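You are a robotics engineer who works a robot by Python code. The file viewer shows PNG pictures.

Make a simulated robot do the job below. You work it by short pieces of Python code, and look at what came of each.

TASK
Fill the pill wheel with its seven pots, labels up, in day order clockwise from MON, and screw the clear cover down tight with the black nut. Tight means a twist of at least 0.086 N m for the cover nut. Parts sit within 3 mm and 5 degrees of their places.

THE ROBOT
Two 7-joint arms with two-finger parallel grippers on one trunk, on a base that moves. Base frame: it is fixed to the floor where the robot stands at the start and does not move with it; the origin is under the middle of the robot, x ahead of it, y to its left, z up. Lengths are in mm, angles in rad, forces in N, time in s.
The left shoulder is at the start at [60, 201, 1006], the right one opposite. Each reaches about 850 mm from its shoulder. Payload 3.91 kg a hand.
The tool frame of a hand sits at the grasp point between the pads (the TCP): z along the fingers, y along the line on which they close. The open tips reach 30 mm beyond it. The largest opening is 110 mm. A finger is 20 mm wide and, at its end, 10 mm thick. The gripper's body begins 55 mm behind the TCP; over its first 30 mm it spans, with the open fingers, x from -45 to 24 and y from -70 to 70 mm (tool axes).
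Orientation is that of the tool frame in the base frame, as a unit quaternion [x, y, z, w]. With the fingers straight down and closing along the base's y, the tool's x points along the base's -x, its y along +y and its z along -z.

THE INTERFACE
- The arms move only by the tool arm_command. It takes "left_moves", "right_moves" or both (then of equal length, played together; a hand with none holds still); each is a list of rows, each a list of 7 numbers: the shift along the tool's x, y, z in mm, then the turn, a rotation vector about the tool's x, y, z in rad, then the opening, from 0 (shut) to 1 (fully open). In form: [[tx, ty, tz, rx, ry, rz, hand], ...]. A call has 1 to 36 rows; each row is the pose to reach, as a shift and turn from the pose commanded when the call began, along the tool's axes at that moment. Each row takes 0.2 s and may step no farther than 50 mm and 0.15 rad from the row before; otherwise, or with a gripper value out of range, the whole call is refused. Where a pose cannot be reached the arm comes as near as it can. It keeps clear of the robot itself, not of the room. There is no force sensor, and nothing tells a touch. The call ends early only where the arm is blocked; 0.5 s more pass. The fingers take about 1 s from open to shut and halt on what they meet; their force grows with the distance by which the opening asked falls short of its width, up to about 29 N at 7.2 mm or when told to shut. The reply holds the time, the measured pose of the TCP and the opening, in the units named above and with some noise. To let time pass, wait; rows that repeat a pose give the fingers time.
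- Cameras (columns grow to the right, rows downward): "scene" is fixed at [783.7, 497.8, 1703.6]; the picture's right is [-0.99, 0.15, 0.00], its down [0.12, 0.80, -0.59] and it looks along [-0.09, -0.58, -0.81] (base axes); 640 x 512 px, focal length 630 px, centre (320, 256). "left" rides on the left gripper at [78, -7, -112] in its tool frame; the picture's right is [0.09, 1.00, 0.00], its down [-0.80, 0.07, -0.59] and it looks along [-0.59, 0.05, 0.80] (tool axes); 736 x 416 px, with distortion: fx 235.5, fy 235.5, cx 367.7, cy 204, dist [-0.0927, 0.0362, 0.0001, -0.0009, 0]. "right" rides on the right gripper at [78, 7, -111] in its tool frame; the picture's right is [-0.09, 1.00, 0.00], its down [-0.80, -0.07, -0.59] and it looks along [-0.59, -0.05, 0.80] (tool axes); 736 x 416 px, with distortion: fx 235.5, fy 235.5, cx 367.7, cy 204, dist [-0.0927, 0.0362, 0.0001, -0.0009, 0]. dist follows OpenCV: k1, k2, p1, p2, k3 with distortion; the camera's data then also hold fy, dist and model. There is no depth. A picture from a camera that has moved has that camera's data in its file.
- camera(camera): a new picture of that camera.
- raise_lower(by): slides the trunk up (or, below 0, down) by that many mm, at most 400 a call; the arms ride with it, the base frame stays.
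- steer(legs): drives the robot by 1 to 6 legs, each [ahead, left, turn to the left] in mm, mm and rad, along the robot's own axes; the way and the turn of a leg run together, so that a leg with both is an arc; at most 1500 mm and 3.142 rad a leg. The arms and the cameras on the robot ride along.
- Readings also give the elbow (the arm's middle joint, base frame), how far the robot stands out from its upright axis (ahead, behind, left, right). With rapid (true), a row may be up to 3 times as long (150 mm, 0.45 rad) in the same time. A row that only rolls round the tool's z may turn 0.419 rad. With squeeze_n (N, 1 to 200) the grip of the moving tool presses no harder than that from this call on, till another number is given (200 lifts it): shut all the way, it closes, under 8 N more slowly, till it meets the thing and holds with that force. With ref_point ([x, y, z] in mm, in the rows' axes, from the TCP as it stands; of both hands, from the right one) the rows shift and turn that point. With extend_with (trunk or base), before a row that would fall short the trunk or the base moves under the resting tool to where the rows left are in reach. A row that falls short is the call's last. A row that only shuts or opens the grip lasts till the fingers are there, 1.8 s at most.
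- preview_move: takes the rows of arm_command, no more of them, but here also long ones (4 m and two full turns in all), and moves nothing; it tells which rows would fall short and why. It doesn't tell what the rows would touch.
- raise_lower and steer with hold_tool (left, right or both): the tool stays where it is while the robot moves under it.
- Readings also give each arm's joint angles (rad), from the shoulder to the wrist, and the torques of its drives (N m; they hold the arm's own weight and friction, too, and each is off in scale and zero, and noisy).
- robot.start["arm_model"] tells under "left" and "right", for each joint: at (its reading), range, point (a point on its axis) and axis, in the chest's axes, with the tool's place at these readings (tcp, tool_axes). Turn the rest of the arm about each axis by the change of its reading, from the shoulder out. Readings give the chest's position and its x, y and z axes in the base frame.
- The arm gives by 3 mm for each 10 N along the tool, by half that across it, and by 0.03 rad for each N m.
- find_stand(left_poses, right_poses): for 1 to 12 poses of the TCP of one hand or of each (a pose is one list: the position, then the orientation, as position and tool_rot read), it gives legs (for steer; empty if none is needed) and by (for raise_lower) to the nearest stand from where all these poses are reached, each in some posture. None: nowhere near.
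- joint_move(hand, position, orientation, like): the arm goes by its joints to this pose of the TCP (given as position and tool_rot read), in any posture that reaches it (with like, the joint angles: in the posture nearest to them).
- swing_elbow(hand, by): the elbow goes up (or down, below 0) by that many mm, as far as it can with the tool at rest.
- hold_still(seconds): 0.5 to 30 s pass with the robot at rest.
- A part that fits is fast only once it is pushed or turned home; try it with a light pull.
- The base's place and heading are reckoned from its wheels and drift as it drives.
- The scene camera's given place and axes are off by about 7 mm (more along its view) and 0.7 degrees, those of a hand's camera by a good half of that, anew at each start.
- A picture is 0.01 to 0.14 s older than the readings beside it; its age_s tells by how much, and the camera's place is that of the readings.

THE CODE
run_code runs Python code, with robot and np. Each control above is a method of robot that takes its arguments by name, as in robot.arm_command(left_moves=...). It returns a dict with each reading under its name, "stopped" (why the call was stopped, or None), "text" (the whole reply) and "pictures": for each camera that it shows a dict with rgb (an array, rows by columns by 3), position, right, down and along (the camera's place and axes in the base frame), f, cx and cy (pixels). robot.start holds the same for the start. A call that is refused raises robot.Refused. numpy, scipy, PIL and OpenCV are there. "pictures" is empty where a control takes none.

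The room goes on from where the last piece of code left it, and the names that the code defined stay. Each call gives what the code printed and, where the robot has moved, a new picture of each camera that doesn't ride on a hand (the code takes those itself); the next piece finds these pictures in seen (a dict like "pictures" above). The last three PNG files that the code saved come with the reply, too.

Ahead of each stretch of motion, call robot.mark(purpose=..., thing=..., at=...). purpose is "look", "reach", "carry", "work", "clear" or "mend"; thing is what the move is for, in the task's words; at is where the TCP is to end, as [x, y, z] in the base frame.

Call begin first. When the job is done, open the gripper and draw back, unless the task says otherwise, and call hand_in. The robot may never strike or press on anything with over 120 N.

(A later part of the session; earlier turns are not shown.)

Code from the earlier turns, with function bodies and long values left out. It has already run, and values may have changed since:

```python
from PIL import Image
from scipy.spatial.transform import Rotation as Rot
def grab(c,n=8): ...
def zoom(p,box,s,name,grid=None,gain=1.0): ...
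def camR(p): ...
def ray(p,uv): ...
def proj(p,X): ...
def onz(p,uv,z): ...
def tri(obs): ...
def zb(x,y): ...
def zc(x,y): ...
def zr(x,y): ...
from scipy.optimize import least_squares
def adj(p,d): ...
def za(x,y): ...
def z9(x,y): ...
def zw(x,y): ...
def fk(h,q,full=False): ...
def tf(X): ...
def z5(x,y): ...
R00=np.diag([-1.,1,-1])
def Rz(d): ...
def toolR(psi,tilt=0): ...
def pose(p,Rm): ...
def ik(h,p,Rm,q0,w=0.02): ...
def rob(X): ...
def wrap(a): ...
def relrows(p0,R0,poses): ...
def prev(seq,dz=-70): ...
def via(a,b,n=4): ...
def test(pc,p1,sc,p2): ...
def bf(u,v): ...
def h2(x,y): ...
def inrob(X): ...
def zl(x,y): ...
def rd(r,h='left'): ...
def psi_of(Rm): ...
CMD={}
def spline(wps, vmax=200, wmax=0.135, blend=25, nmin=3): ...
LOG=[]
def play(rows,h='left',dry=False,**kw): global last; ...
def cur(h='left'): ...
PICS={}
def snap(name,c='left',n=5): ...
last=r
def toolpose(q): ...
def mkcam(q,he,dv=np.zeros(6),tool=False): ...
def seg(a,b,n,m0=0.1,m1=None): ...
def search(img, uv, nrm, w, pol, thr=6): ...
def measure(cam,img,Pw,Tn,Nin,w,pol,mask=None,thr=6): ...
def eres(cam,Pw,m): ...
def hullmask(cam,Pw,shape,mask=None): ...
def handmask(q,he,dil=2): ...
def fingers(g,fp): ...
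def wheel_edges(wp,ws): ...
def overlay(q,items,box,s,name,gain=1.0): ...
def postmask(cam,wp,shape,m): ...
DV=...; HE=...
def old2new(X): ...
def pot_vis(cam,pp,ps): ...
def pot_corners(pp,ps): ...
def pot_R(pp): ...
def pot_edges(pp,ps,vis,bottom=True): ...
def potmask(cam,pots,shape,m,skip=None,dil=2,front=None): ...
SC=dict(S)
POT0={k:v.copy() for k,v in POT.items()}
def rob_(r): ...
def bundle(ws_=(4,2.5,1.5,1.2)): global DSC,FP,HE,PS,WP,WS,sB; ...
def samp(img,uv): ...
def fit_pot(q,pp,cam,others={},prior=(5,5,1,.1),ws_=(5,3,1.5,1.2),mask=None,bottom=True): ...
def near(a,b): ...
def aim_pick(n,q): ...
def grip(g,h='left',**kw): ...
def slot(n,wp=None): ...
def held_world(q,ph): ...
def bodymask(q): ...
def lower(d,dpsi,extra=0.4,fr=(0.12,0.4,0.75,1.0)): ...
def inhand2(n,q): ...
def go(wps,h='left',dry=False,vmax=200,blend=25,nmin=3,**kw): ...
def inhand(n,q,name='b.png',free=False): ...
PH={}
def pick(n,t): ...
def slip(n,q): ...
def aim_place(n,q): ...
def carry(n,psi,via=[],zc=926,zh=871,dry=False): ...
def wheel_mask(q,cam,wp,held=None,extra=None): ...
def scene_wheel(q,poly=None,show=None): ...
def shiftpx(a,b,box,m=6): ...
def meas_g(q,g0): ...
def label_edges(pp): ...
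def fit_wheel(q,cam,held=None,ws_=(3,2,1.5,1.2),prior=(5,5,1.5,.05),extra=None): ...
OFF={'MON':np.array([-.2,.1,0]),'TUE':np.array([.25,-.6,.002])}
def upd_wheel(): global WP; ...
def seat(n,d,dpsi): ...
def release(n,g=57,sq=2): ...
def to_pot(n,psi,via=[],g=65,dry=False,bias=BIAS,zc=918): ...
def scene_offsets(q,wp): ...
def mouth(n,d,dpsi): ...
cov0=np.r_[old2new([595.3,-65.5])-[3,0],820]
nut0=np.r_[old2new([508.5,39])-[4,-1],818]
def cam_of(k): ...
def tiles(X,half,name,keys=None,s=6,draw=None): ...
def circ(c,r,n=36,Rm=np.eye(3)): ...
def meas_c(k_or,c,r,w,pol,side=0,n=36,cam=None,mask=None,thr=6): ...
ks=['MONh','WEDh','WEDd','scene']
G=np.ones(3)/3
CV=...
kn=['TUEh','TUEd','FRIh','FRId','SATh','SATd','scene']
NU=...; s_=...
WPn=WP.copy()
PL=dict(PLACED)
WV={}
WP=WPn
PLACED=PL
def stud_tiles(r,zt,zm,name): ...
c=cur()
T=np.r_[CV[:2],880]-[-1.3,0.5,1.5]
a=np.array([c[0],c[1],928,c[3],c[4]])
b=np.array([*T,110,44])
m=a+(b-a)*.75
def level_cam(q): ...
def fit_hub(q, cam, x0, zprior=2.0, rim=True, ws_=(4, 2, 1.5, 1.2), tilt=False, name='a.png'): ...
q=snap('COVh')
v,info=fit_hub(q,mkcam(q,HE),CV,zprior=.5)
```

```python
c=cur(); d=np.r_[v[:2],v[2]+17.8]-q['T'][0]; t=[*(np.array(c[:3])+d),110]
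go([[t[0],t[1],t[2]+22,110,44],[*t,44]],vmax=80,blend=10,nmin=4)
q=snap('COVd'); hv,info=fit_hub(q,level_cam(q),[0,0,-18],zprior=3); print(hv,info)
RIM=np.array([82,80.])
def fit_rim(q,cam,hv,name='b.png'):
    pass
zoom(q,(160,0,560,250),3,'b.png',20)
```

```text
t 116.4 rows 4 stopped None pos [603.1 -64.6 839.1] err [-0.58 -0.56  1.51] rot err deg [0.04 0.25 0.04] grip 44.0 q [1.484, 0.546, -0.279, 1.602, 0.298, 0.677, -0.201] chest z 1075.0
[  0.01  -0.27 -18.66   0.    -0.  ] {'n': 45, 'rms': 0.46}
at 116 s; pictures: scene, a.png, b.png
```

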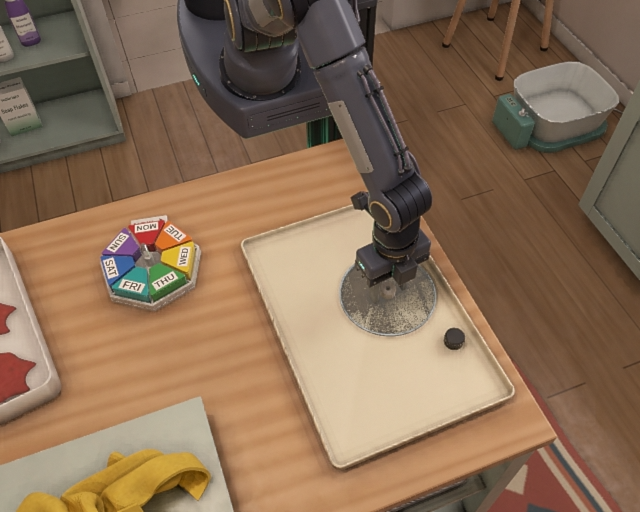

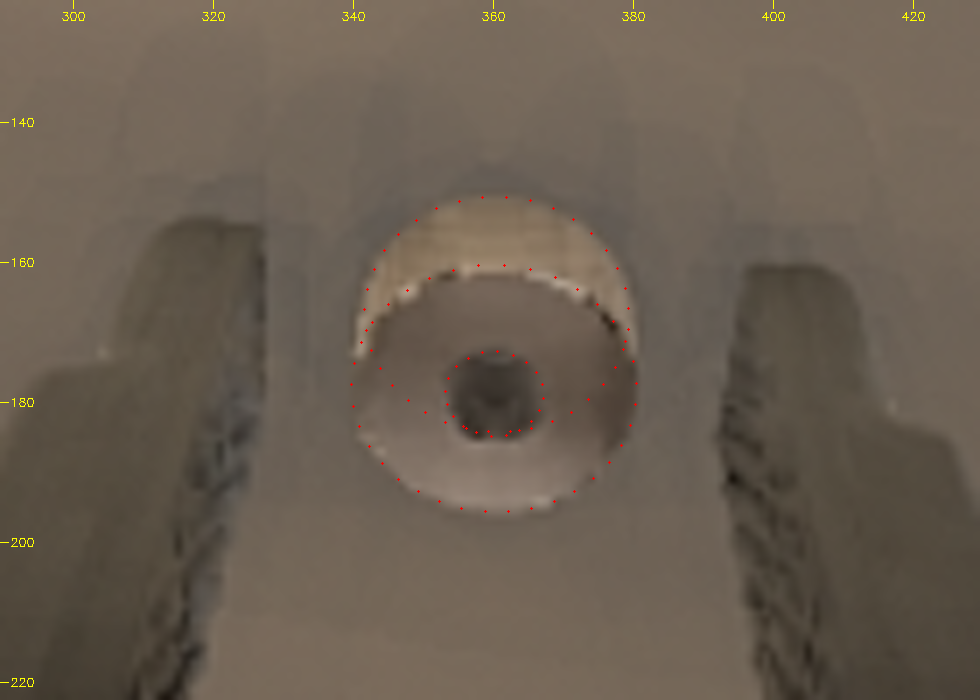

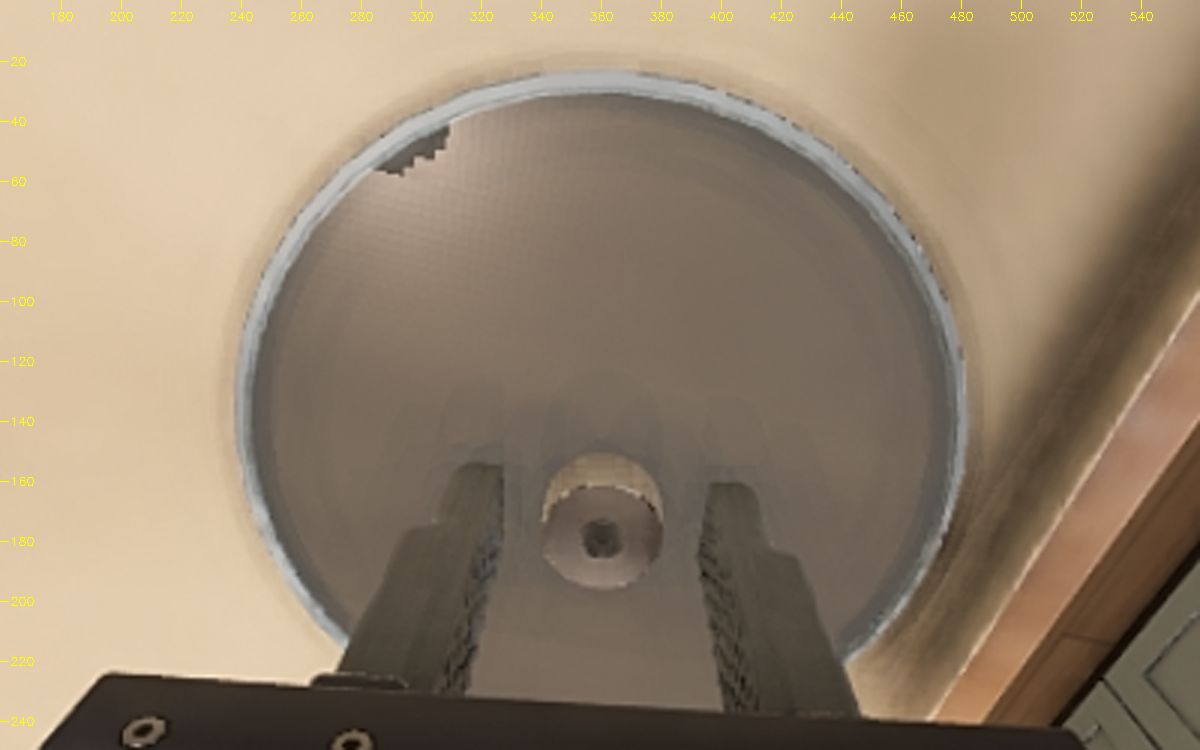

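```python
r=grip(0,squeeze_n=22); assert 22<r['left_grip_width']<28
snap('COVg')
Sn=grab('scene',8); so=scene_offsets(Sn,WP); print({k:(v*[1,1,57.3]).round(2).tolist() for k,v in so.items()})
c=cur(); T=np.r_[WP[:2],872+9+36.2]-[-0.6,0.3,0.8]
robot.mark(purpose='carry',thing='clear cover',at=[float(WP[0]),float(WP[1]),877.])
go([[c[0],c[1],932,110,0],[T[0],T[1],932,110,0],[*T,110,0]],blend=[45,25],vmax=180)
q=snap('COVs'); zoom(q,(200,0,520,250),5,'b.png',20); zoom(grab('scene',8),(70,170,230,330),6,'a.png',20)
```

```text
t 117.6 rows 1 stopped None pos [602.9 -64.6 839.5] err [-0.78 -0.56  1.91] rot err deg [-0.06  0.32  0.04] grip 25.3 q [1.482, 0.546, -0.283, 1.6, 0.297, 0.682, -0.199] chest z 1074.9
{'MON': [-0.95, 0.69, 0.06], 'TUE': [-0.14, -0.6, -0.01], 'WED': [-0.12, 0.1, 0.53], 'THU': [-0.39, 1.09, -0.19], 'FRI': [-1.09, 1.06, 0.01], 'SAT': [-0.91, 0.24, 0.22], 'SUN': [-0.59, 1.05, -0.06]}
t 121.2 rows 16 stopped None pos [1001.  -185.4  917.3] err [ 0.45 -0.7   0.9 ] rot err deg [-0.23 -0.12  0.04] grip 25.2 q [0.464, 0.389, -0.18, 1.819, -0.312, 0.756, 1.285] chest z 1076.0
at 121 s; pictures: scene, b.png, a.png
```

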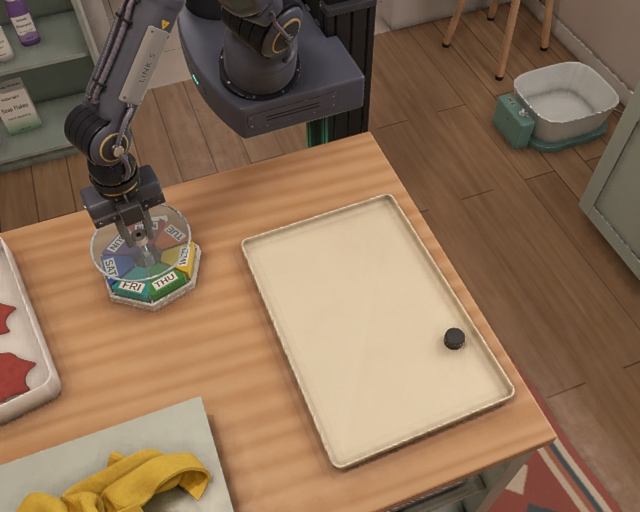

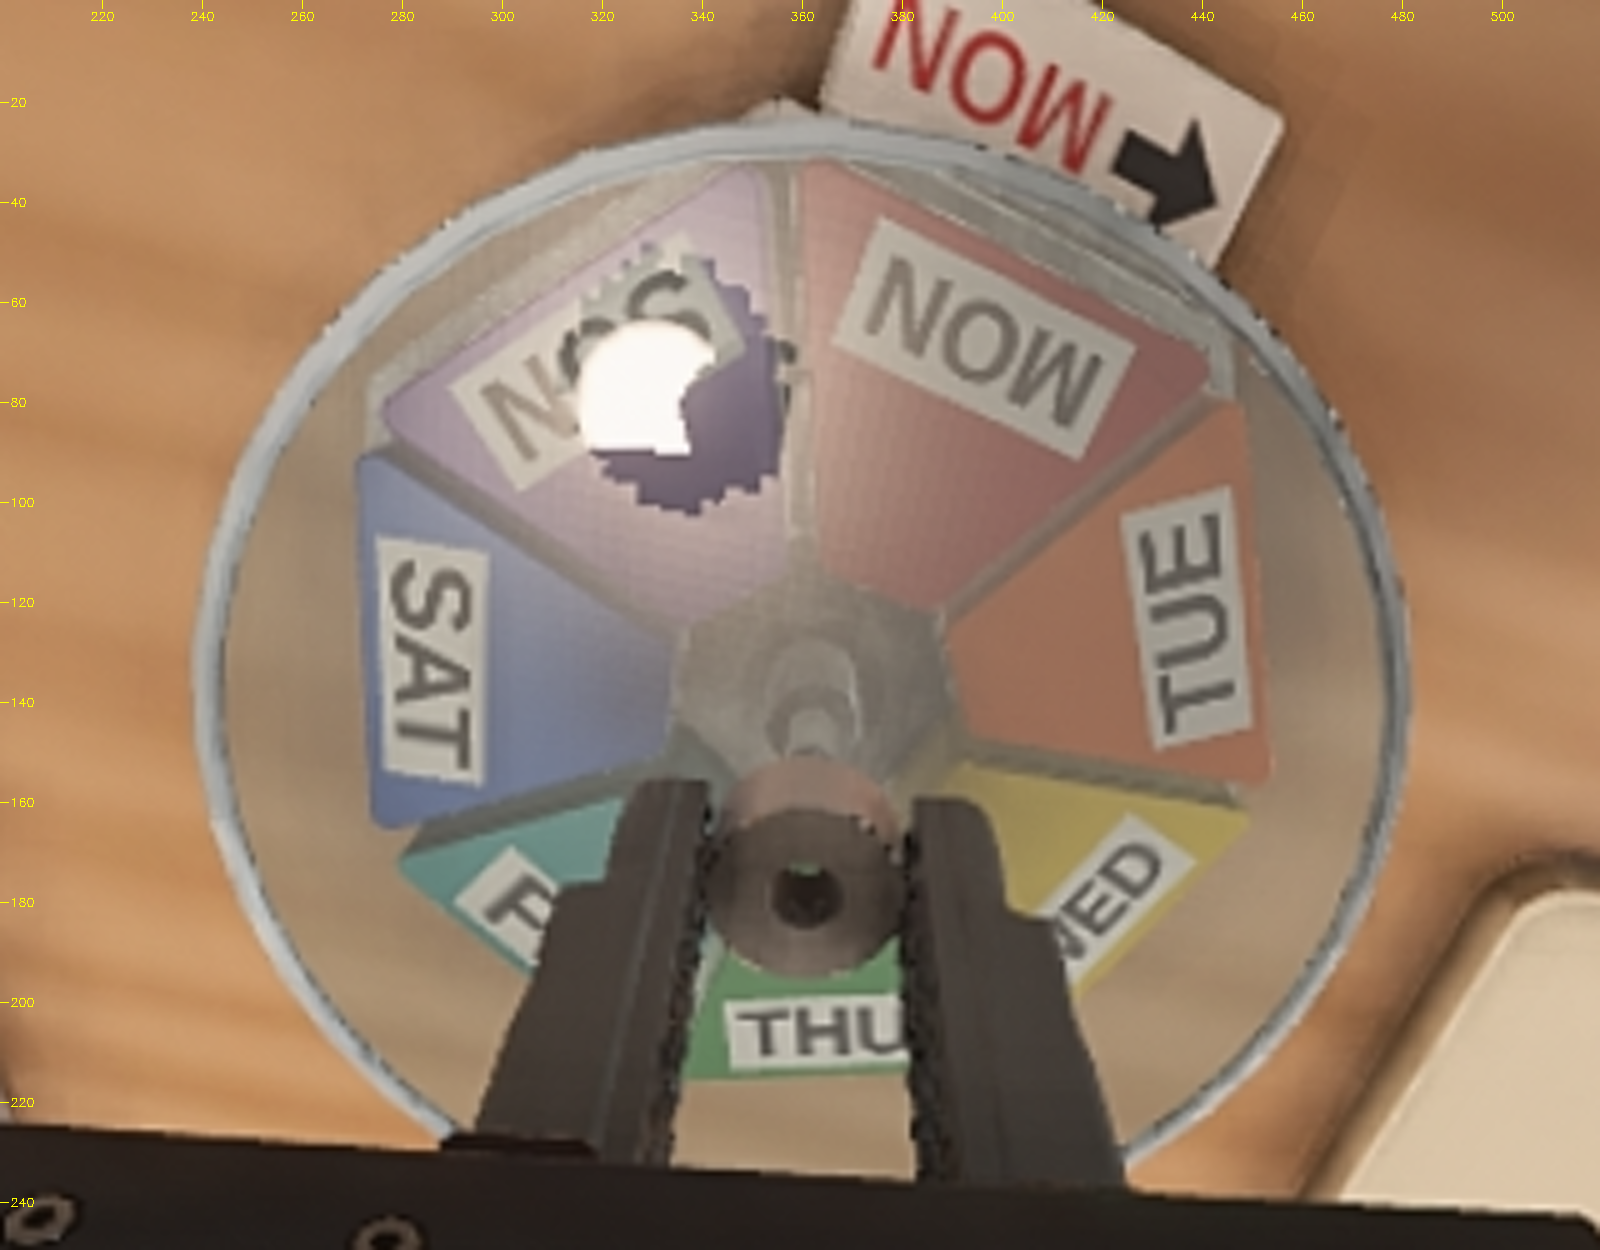

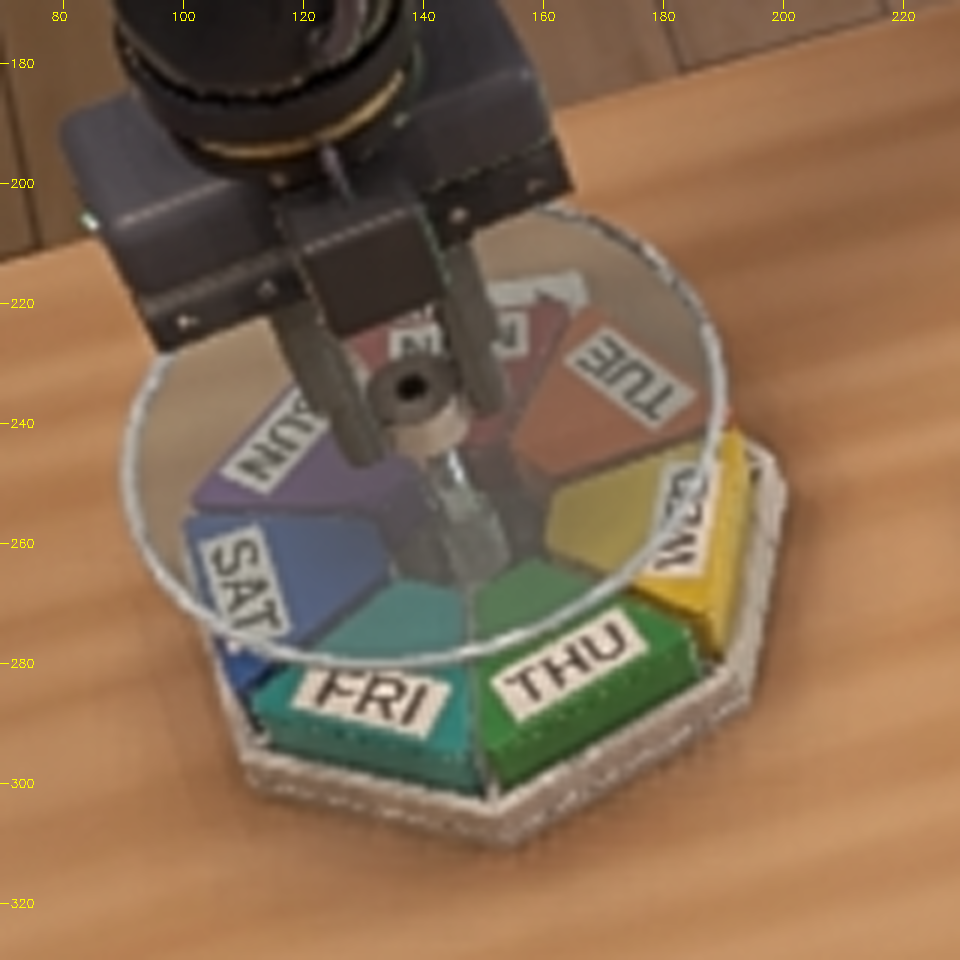

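```python
sh_=np.array([-0.58,0.6]); WP[:2]+=sh_; OFF['SUN']=so['SUN']-np.r_[sh_,0]
def rim_meas(q,cam,c,R,Rm=np.eye(3),w=2,mask=None):
    P_,T_,E_=circ(c,R,72,Rm); dv_=P_-cam['position']; dv_/=np.linalg.norm(dv_,axis=1)[:,None]
    N_=np.cross(T_,dv_); N_/=np.linalg.norm(N_,axis=1)[:,None]; N_*=np.sign(np.sum(N_*E_,1))[:,None]
    if mask is None and 'tp' in q: mask=handmask(q,HE,4)
    pol=np.array([-.7,0,.7]); img=q['rgb']
    a=measure(cam,img,P_+N_*1.7,T_,-N_,w,pol,mask,2.5); b=measure(cam,img,P_-N_*1.7,T_,N_,w,pol,mask,2.0)
    return dict(uv=(a['uv']+b['uv'])/2,n=a['n'],ok=a['ok']&b['ok'])
RM=np.array([CV[0],CV[1],804.2,80.7]); kr=['MONh','MONd','WEDh','WEDd','THUh','THUd','TUEh','TUEd','SATh','SATd']
for w in(3,2,1.5):
    it=[(k,rim_meas(PICS[k],cam_of(k),RM[:3],RM[3],w=w)) for k in kr]
    s_=least_squares(lambda v:rob_(np.concatenate([eres(cam_of(k),circ(v[:3],v[3],72)[0],m) for k,m in it])/.5),RM); RM=s_.x
print('rim',RM,s_.cost,len(s_.fun))
def fit_cover(q,cam,x0,tilt=0.03,name=None):
    v0=np.r_[x0[:3],0,0]; v=v0.copy(); pr_=np.array([5,5,3,tilt,tilt]); bm=bodymask(q)
    def parts(v):
        Rm=Rot.from_rotvec([v[3],v[4],0]).as_matrix(); return Rm,v[:3]-Rm[:,2]*(CV[2]-RM[2])
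    for w in(3,2,1.5,1.2):
        Rm,cr=parts(v); mr=rim_meas(q,cam,cr,RM[3],Rm,w); mh=measure(cam,q['rgb'],*circ(v[:3],CV[4]+.1,20,Rm),min(w,2),G,bm,4)
        def f(v):
            Rm,cr=parts(v); return np.r_[rob_(np.r_[eres(cam,circ(cr,RM[3],72,Rm)[0],mr),eres(cam,circ(v[:3],CV[4]+.1,20,Rm)[0],mh)]/.4),(v-v0)/pr_]
        s=least_squares(f,v,x_scale=pr_); v=s.x
    Rm,cr=parts(v)
    if name: overlay(q,[(proj(cam,circ(cr,RM[3],72,Rm)[0]),(255,0,0)),(proj(cam,circ(v[:3],CV[4],20,Rm)[0]),(255,255,0)),(proj(cam,circ(v[:3],CV[3],36,Rm)[0]),(255,255,0))],(220,10,500,240),5,name)
    return v,v[:3]-Rm[:,2]*17.5,dict(n=(int(mr['ok'].sum()),int(mh['ok'].sum())),cost=round(s.cost,1))
for k in('COVd','COVg','COVs'):
    v,b,info=fit_cover(PICS[k],level_cam(PICS[k]),[0,0,-18.6],name='a.png'); print(k,v*[1,1,1,57.3,57.3],b,info)
def fit_labels(q,cam,names=None,ws_=(3,2,1.5,1.2),name=None):
    names=names or list(PLACED); v=WP.copy(); pr_=np.array([5,5,2,.05]); hm=handmask(q,HE,2)
    def pp(v,n): o=OFF[n]; dy=np.degrees(v[3]+np.radians(88.19)); return slot(n,v)+np.r_[Rz(dy)[:2,:2]@o[:2],.6,o[2]]
    for w in ws_:
        ml=[measure(cam,q['rgb'],*label_edges(pp(v,n)),None,w,None,hm,6) for n in names]
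        s=least_squares(lambda v:np.r_[rob_(np.concatenate([eres(cam,label_edges(pp(v,n))[0],m) for n,m in zip(names,ml)])/max(.4,w/4)),(v-WP)/pr_],v,x_scale=pr_); v=s.x
    e=np.concatenate([eres(cam,label_edges(pp(v,n))[0],m) for n,m in zip(names,ml)])
    if name: overlay(q,[(proj(cam,label_edges(pp(v,n))[0]),(0,255,255)) for n in names]+[(proj(cam,circ(v[:3]+[0,0,z],r,24)[0]),(255,0,0)) for r,z in((7.6,0),(7.6,23.5),(3,54.5))],(220,10,500,240),5,name)
    return v,dict(n=len(e),rms=round(float(np.sqrt(np.mean(e**2))),2),med=round(float(np.median(np.abs(e))),2))
def aim_cover(q):
    v,b,info=fit_cover(q,level_cam(q),[0,0,-18.6],name='a.png'); wp,wi=fit_labels(q,mkcam(q,HE),name='b.png'); tp,tR=q['T']; bw=tp+tR@R00@b
    d=np.r_[wp[:2],wp[2]+54.5]-bw; print('cover',v*[1,1,1,57.3,57.3],info,'wheel',wp*[1,1,1,57.296],wi,'\n  bore mouth to stud top',d,'tool-cmd',tp-CMD['left']['p']); return d
d=aim_cover(PICS['COVs'])
```

```text
rim [602.38 -64.11 803.99  80.73] 29.415289796711328 258
COVd [  0.7    0.1  -19.21  -0.36   0.48] [  0.55  -0.01 -36.71] {'n': (28, 17), 'cost': np.float64(10.4)}
COVg [  0.86   0.1  -19.12  -0.06   0.39] [  0.74   0.08 -36.62] {'n': (47, 16), 'cost': np.float64(9.8)}
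COVs [  0.6    0.25 -19.4   -0.31  -0.02] [  0.6    0.15 -36.89] {'n': (47, 17), 'cost': np.float64(4.8)}
cover [  0.6    0.25 -19.4   -0.31  -0.02] {'n': (47, 17), 'cost': np.float64(4.8)} wheel [ 999.5  -183.87  816.88  -87.91] {'n': 125, 'rms': 0.27, 'med': 0.18} 
  bore mouth to stud top [-0.57  0.72 -8.12] tool-cmd [-0.18 -0.29  0.  ]
at 121 s; pictures: a.png, b.png
```

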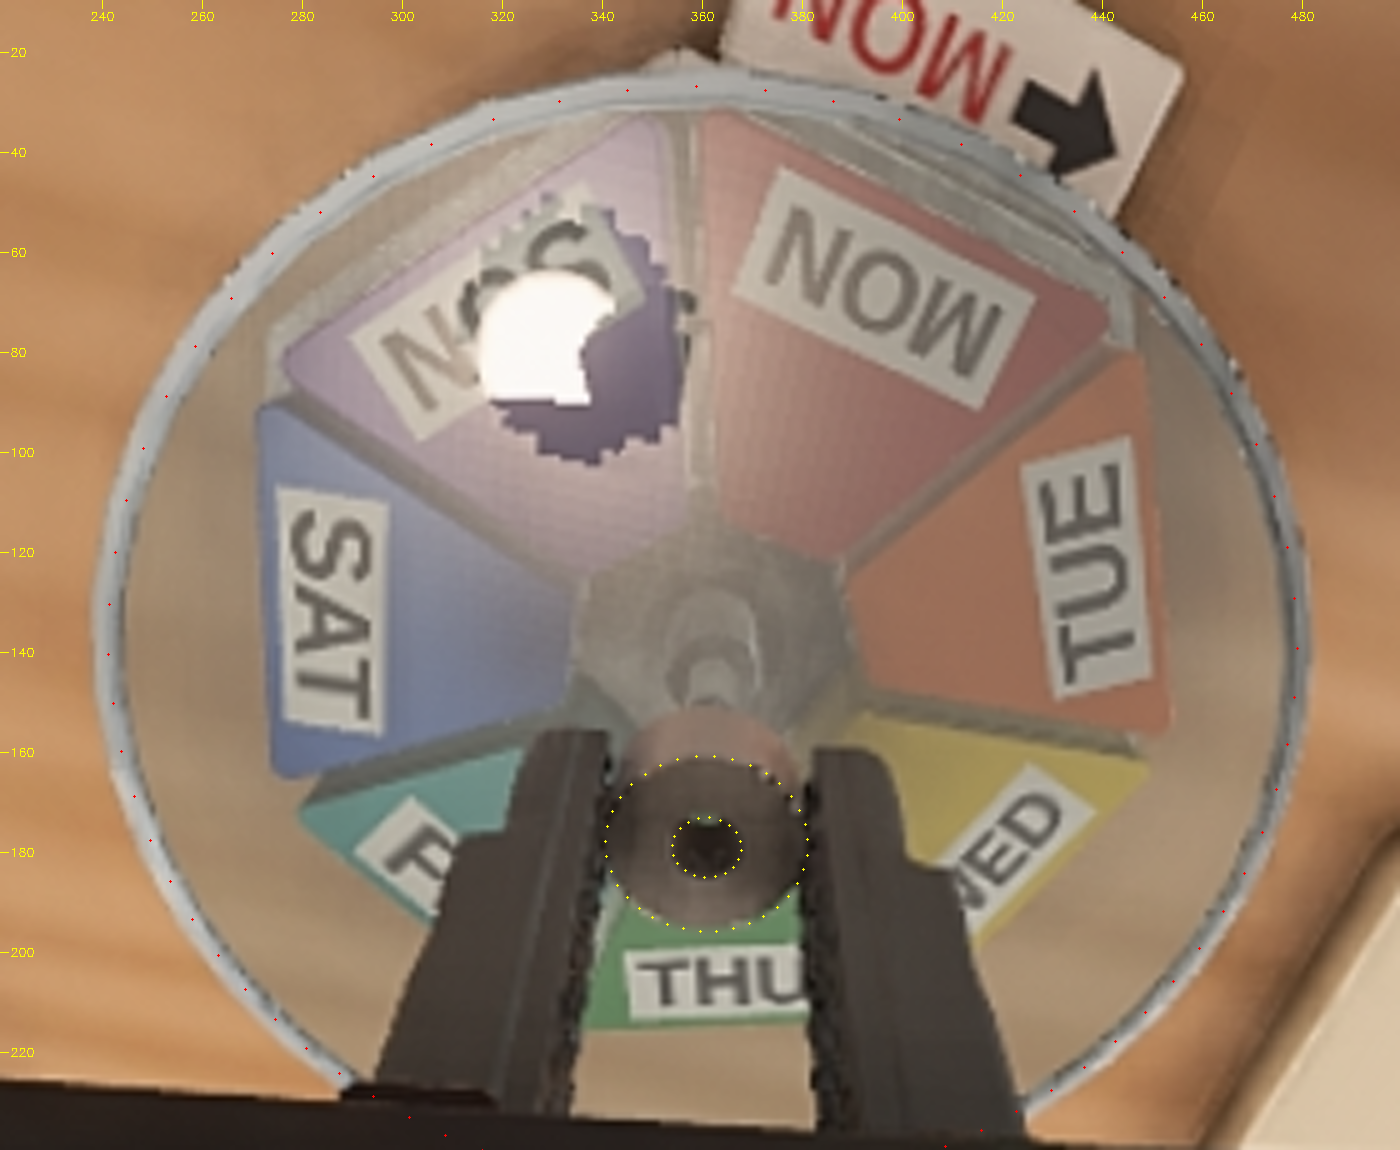

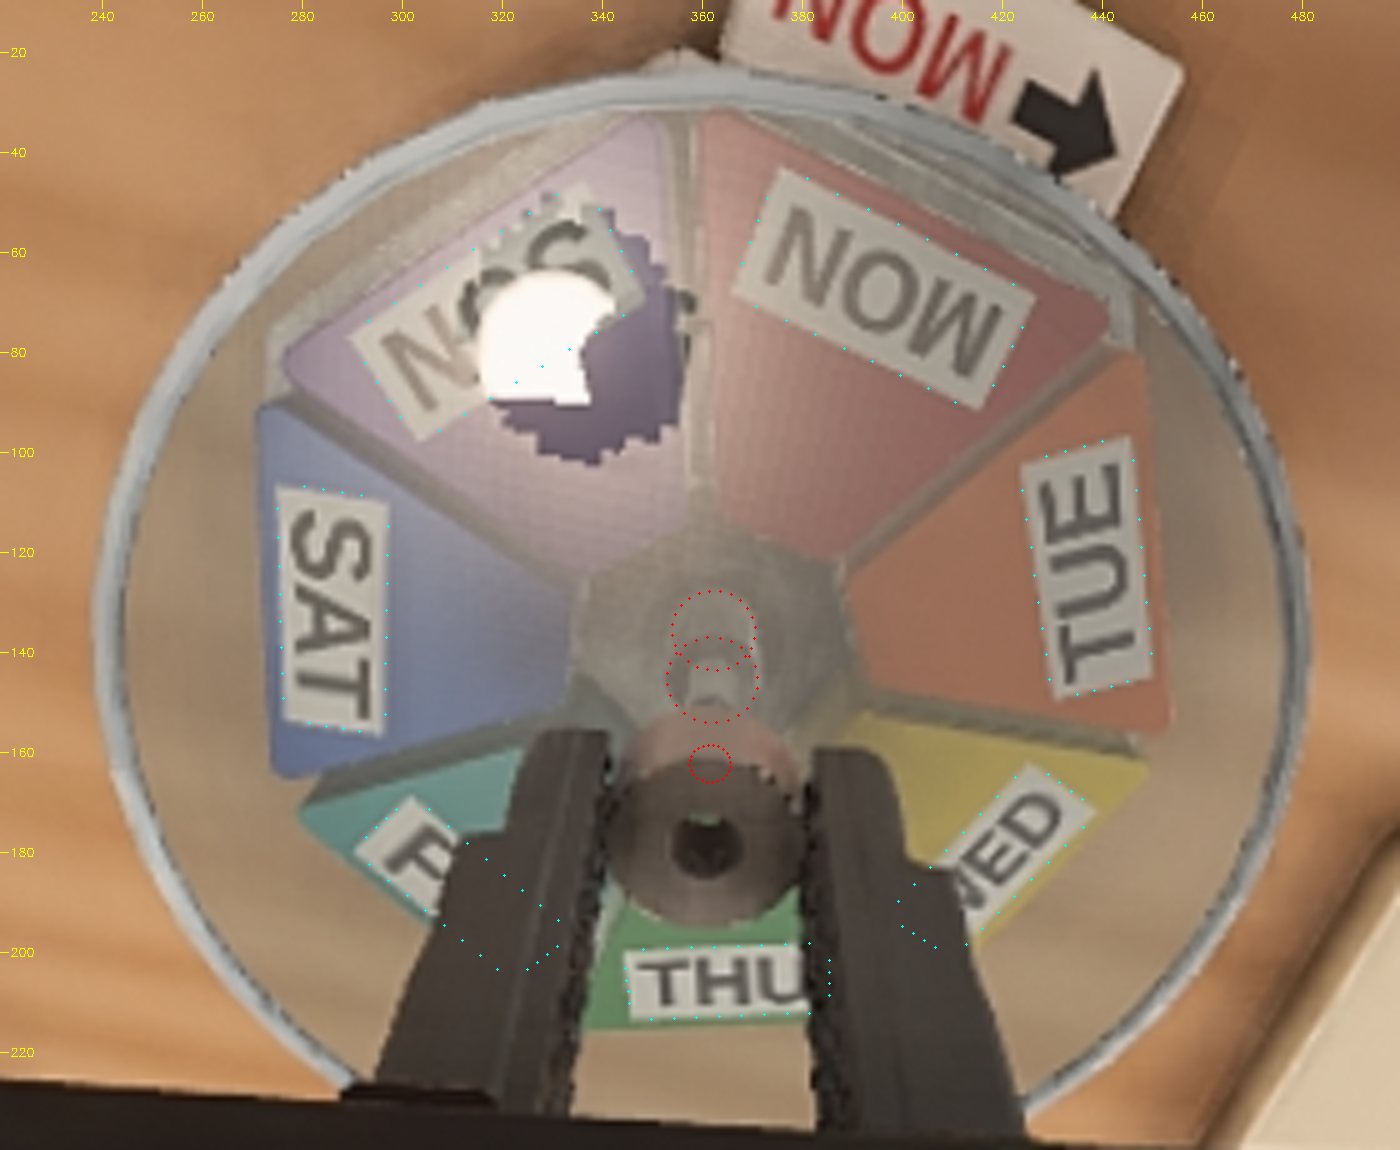

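```python
c=cur(); play([[c[0]+d[0],c[1]+d[1],c[2]-3,110,0],[c[0]+d[0],c[1]+d[1],c[2]-5.5,110,0]])
d=aim_cover(snap('COVs2'))
```

```text
t 121.9 rows 2 stopped None pos [1000.1 -184.7  912. ] err [ 0.12 -0.72  1.1 ] rot err deg [-0.25  0.04  0.04] grip 25.2 q [0.468, 0.401, -0.182, 1.822, -0.311, 0.74, 1.283] chest z 1076.0
cover [  0.59   0.23 -19.38  -0.29  -0.03] {'n': (47, 17), 'cost': np.float64(4.8)} wheel [ 999.27 -183.19  817.25  -87.96] {'n': 125, 'rms': 0.24, 'med': 0.18} 
  bore mouth to stud top [-0.31  0.46 -2.65] tool-cmd [-0.05 -0.06  0.37]
at 122 s; pictures: scene, a.png, b.png
```

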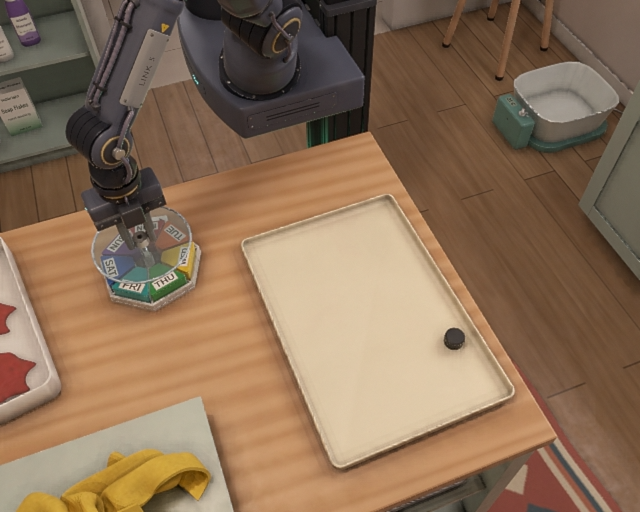

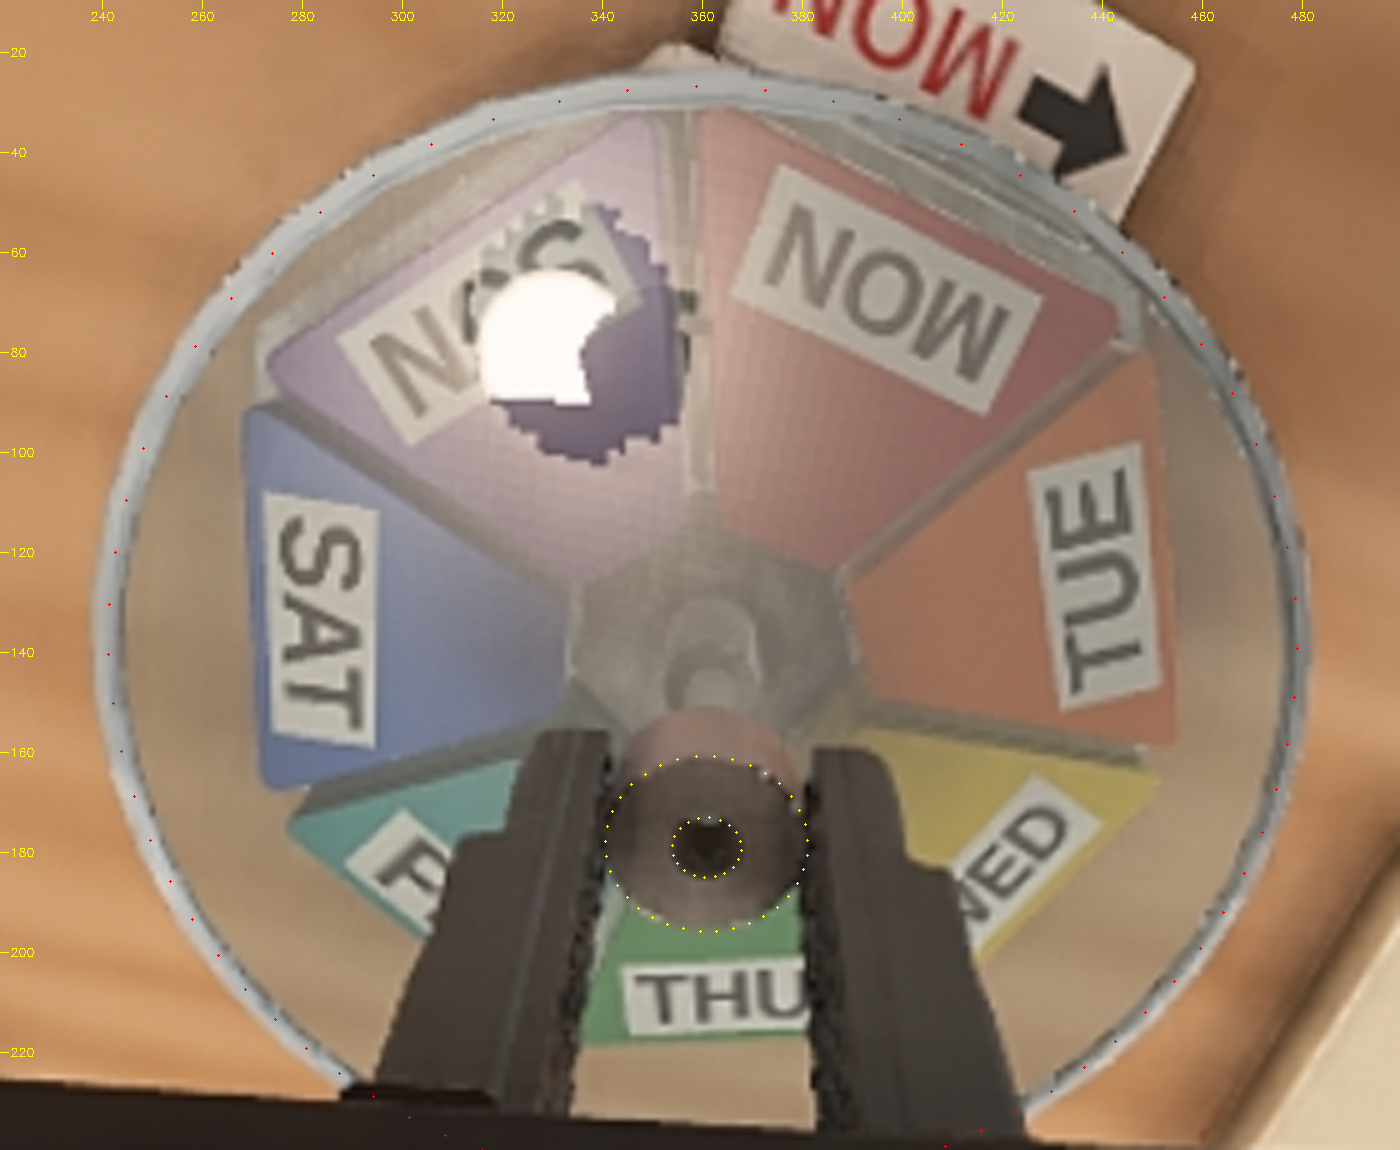

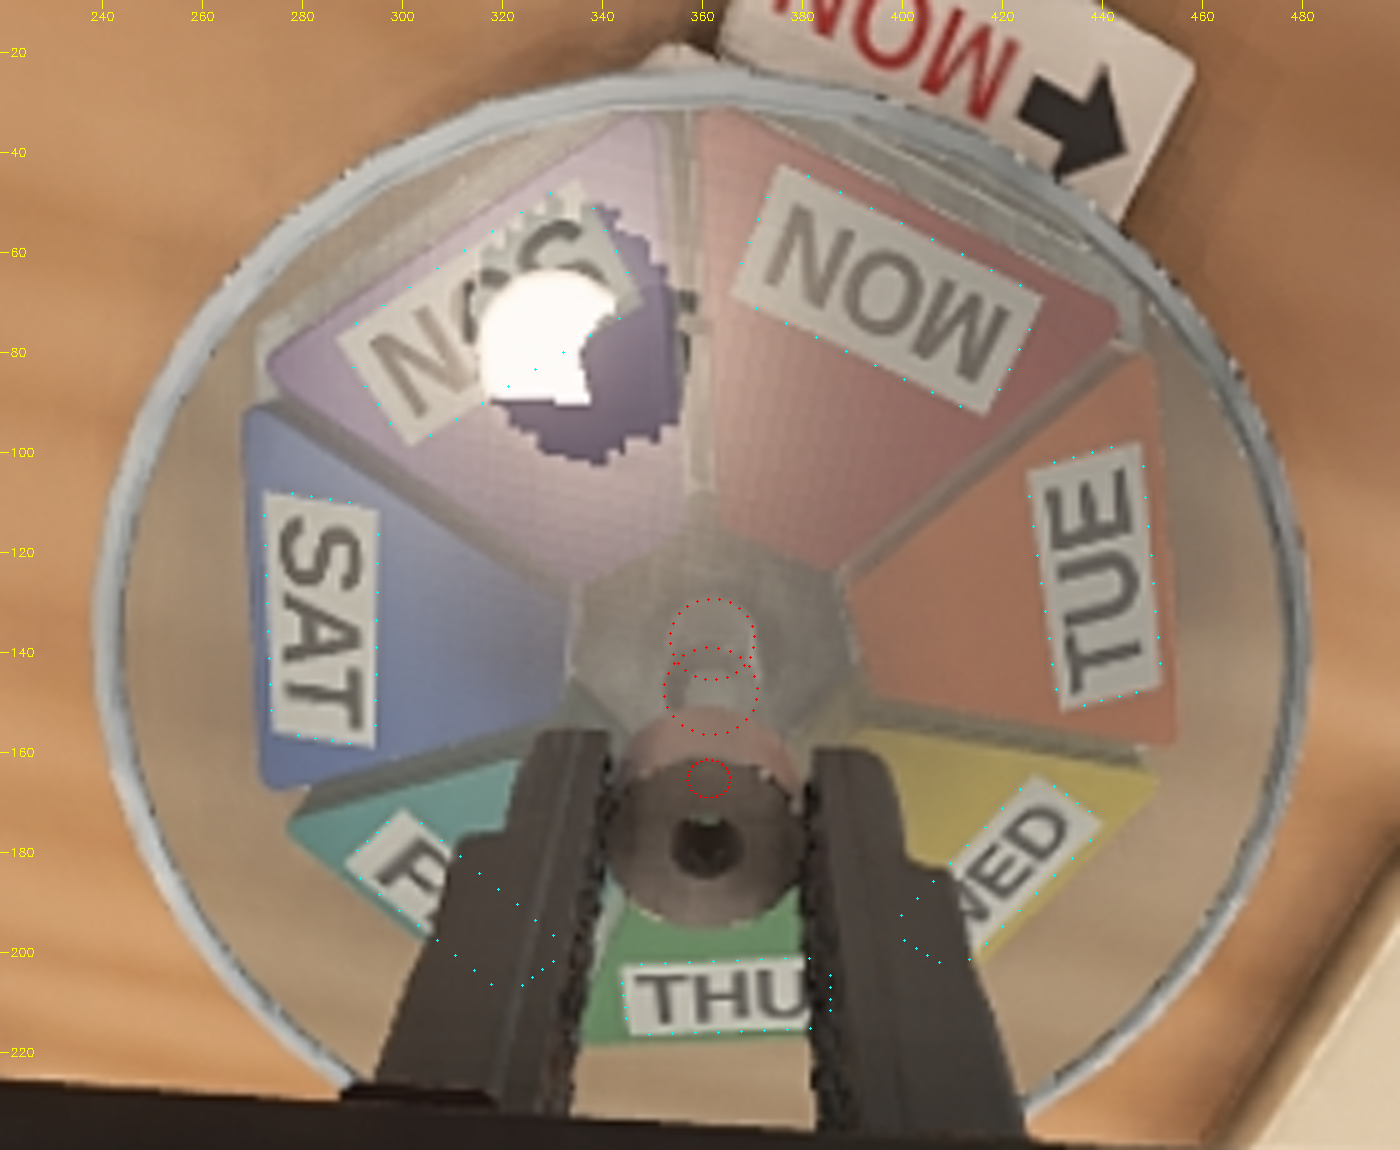

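```python
c=cur(); play([[c[0]+d[0]*.8,c[1]+d[1]*.8,c[2]-z,110,0] for z in (1.2,3.5,6.2,9)])
d=aim_cover(snap('COVs3')); print(last['left_joint torques'],LOG[-2][1]['left_joint torques'])
```

```text
t 123.1 rows 4 stopped None pos [ 998.6 -183.9  903.3] err [-1.13 -0.28  1.4 ] rot err deg [-0.23 -0.12  0.04] grip 25.2 q [0.475, 0.421, -0.183, 1.824, -0.311, 0.716, 1.281] chest z 1076.0
cover [  0.65   0.23 -19.35  -0.29   0.05] {'n': (48, 20), 'cost': np.float64(6.6)} wheel [ 998.04 -183.64  817.1   -87.95] {'n': 127, 'rms': 0.25, 'med': 0.17} 
  bore mouth to stud top [-0.34  0.21  5.98] tool-cmd [-1.08 -0.63  0.57]
[-2.46, -10.96, 1.71, -2.43, 0.11, -0.15, 0.02] [-2.32, -11.2, 1.68, -3.14, 0.11, -0.02, 0.03]
at 123 s; pictures: scene, a.png, b.png
```

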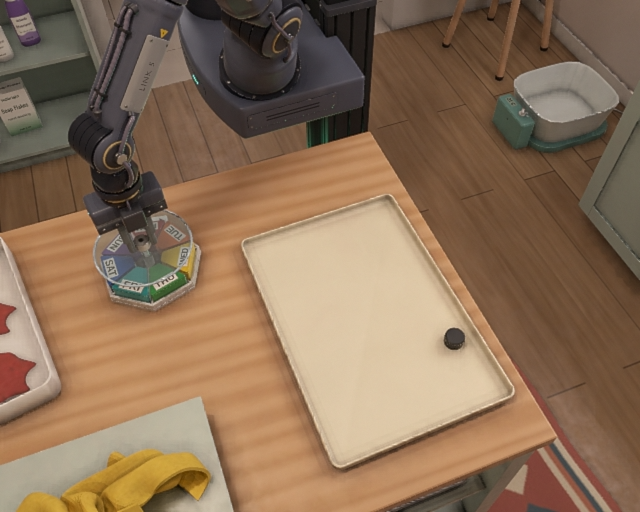

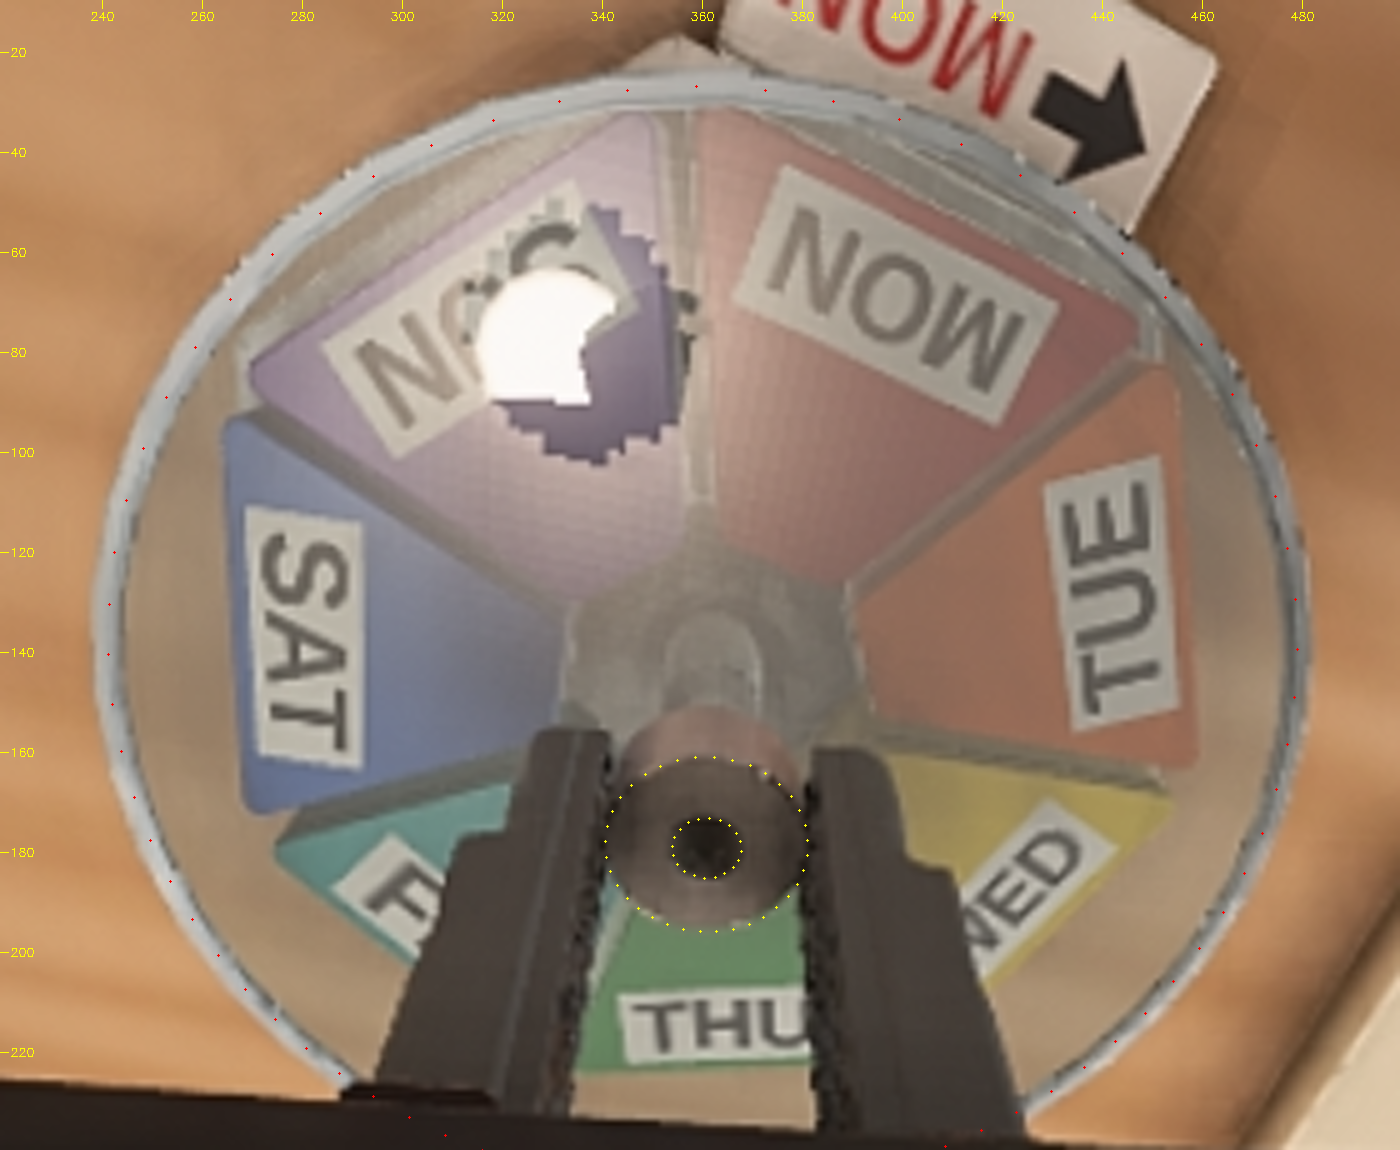

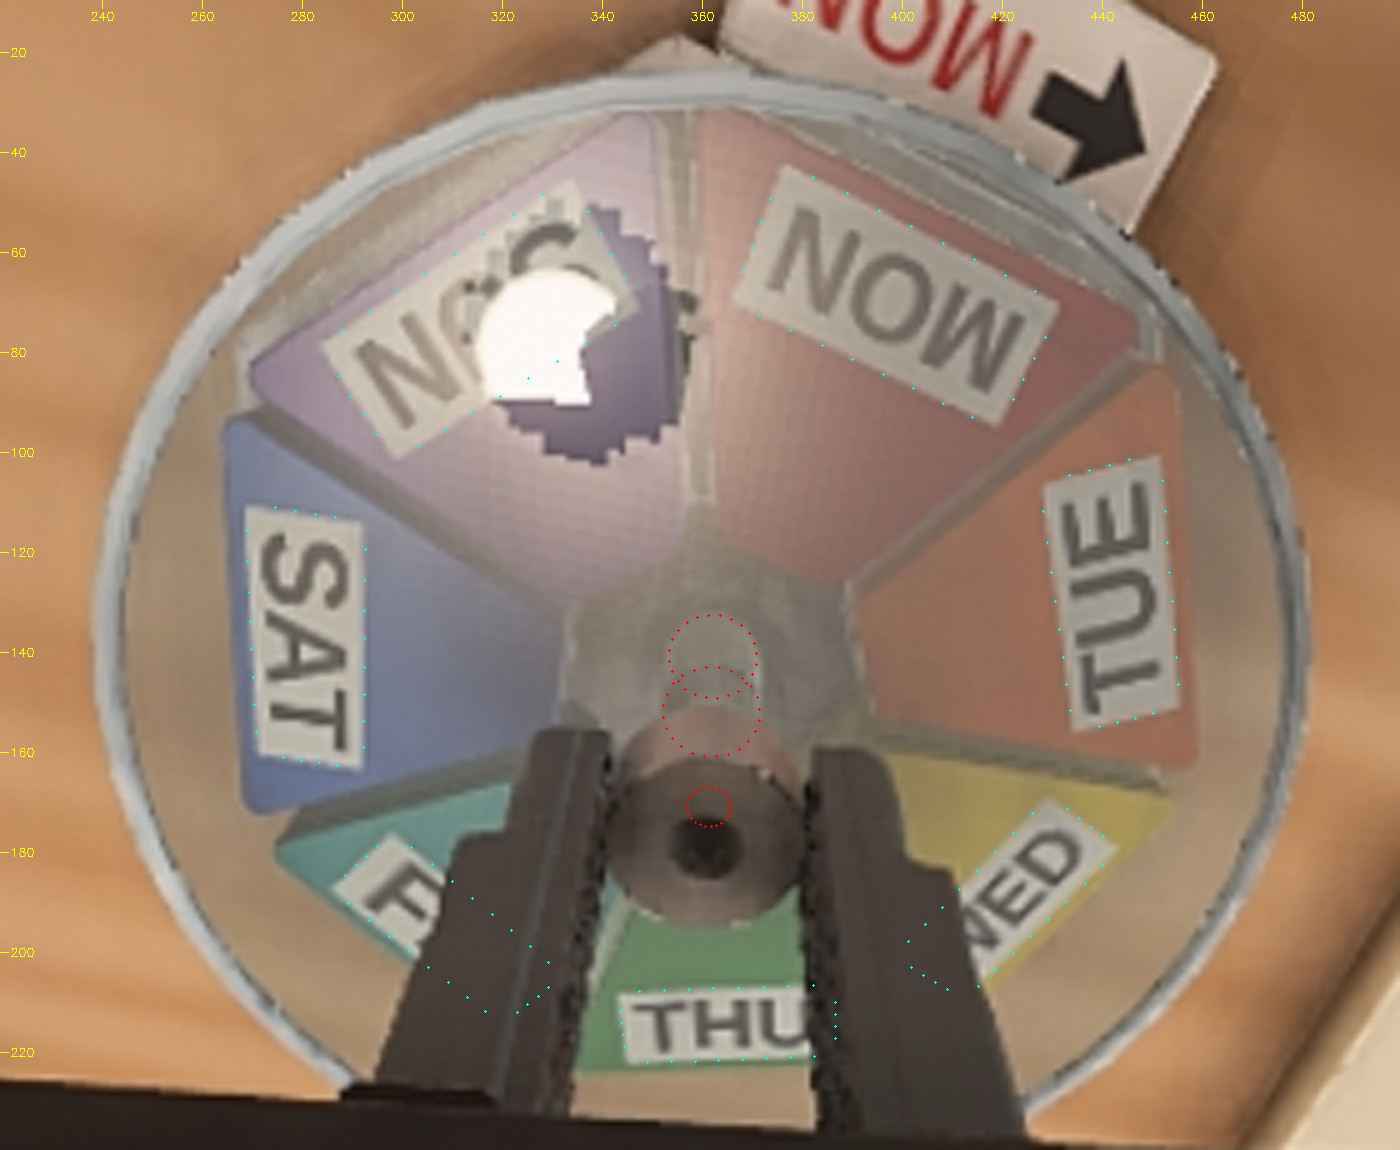

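```python
c=cur(); play([[c[0]+d[0]*.5,c[1]+d[1]*.5,c[2]-z,110,0] for z in (3,9,16,21.5,24.3,25.5)])
d=aim_cover(snap('COVs4')); print(last['left_joint torques'])
```

```text
t 124.4 rows 6 stopped None pos [ 999.6 -185.3  878.1] err [ 0.03 -1.79  1.7 ] rot err deg [-0.16 -0.03  0.04] grip 25.2 q [0.487, 0.48, -0.192, 1.829, -0.312, 0.649, 1.281] chest z 1076.1
cover [  0.78   0.18 -19.18  -0.23   0.32] {'n': (45, 4), 'cost': np.float64(3.9)} wheel [ 999.21 -183.82  817.74  -87.93] {'n': 118, 'rms': 0.31, 'med': 0.25} 
  bore mouth to stud top [-0.11 -0.04 30.76] tool-cmd [ 0.07 -0.81  1.77]
[-3.3, -10.21, 1.68, -2.05, 0.19, -0.08, 0.09]
at 124 s; pictures: scene, a.png, b.png
```

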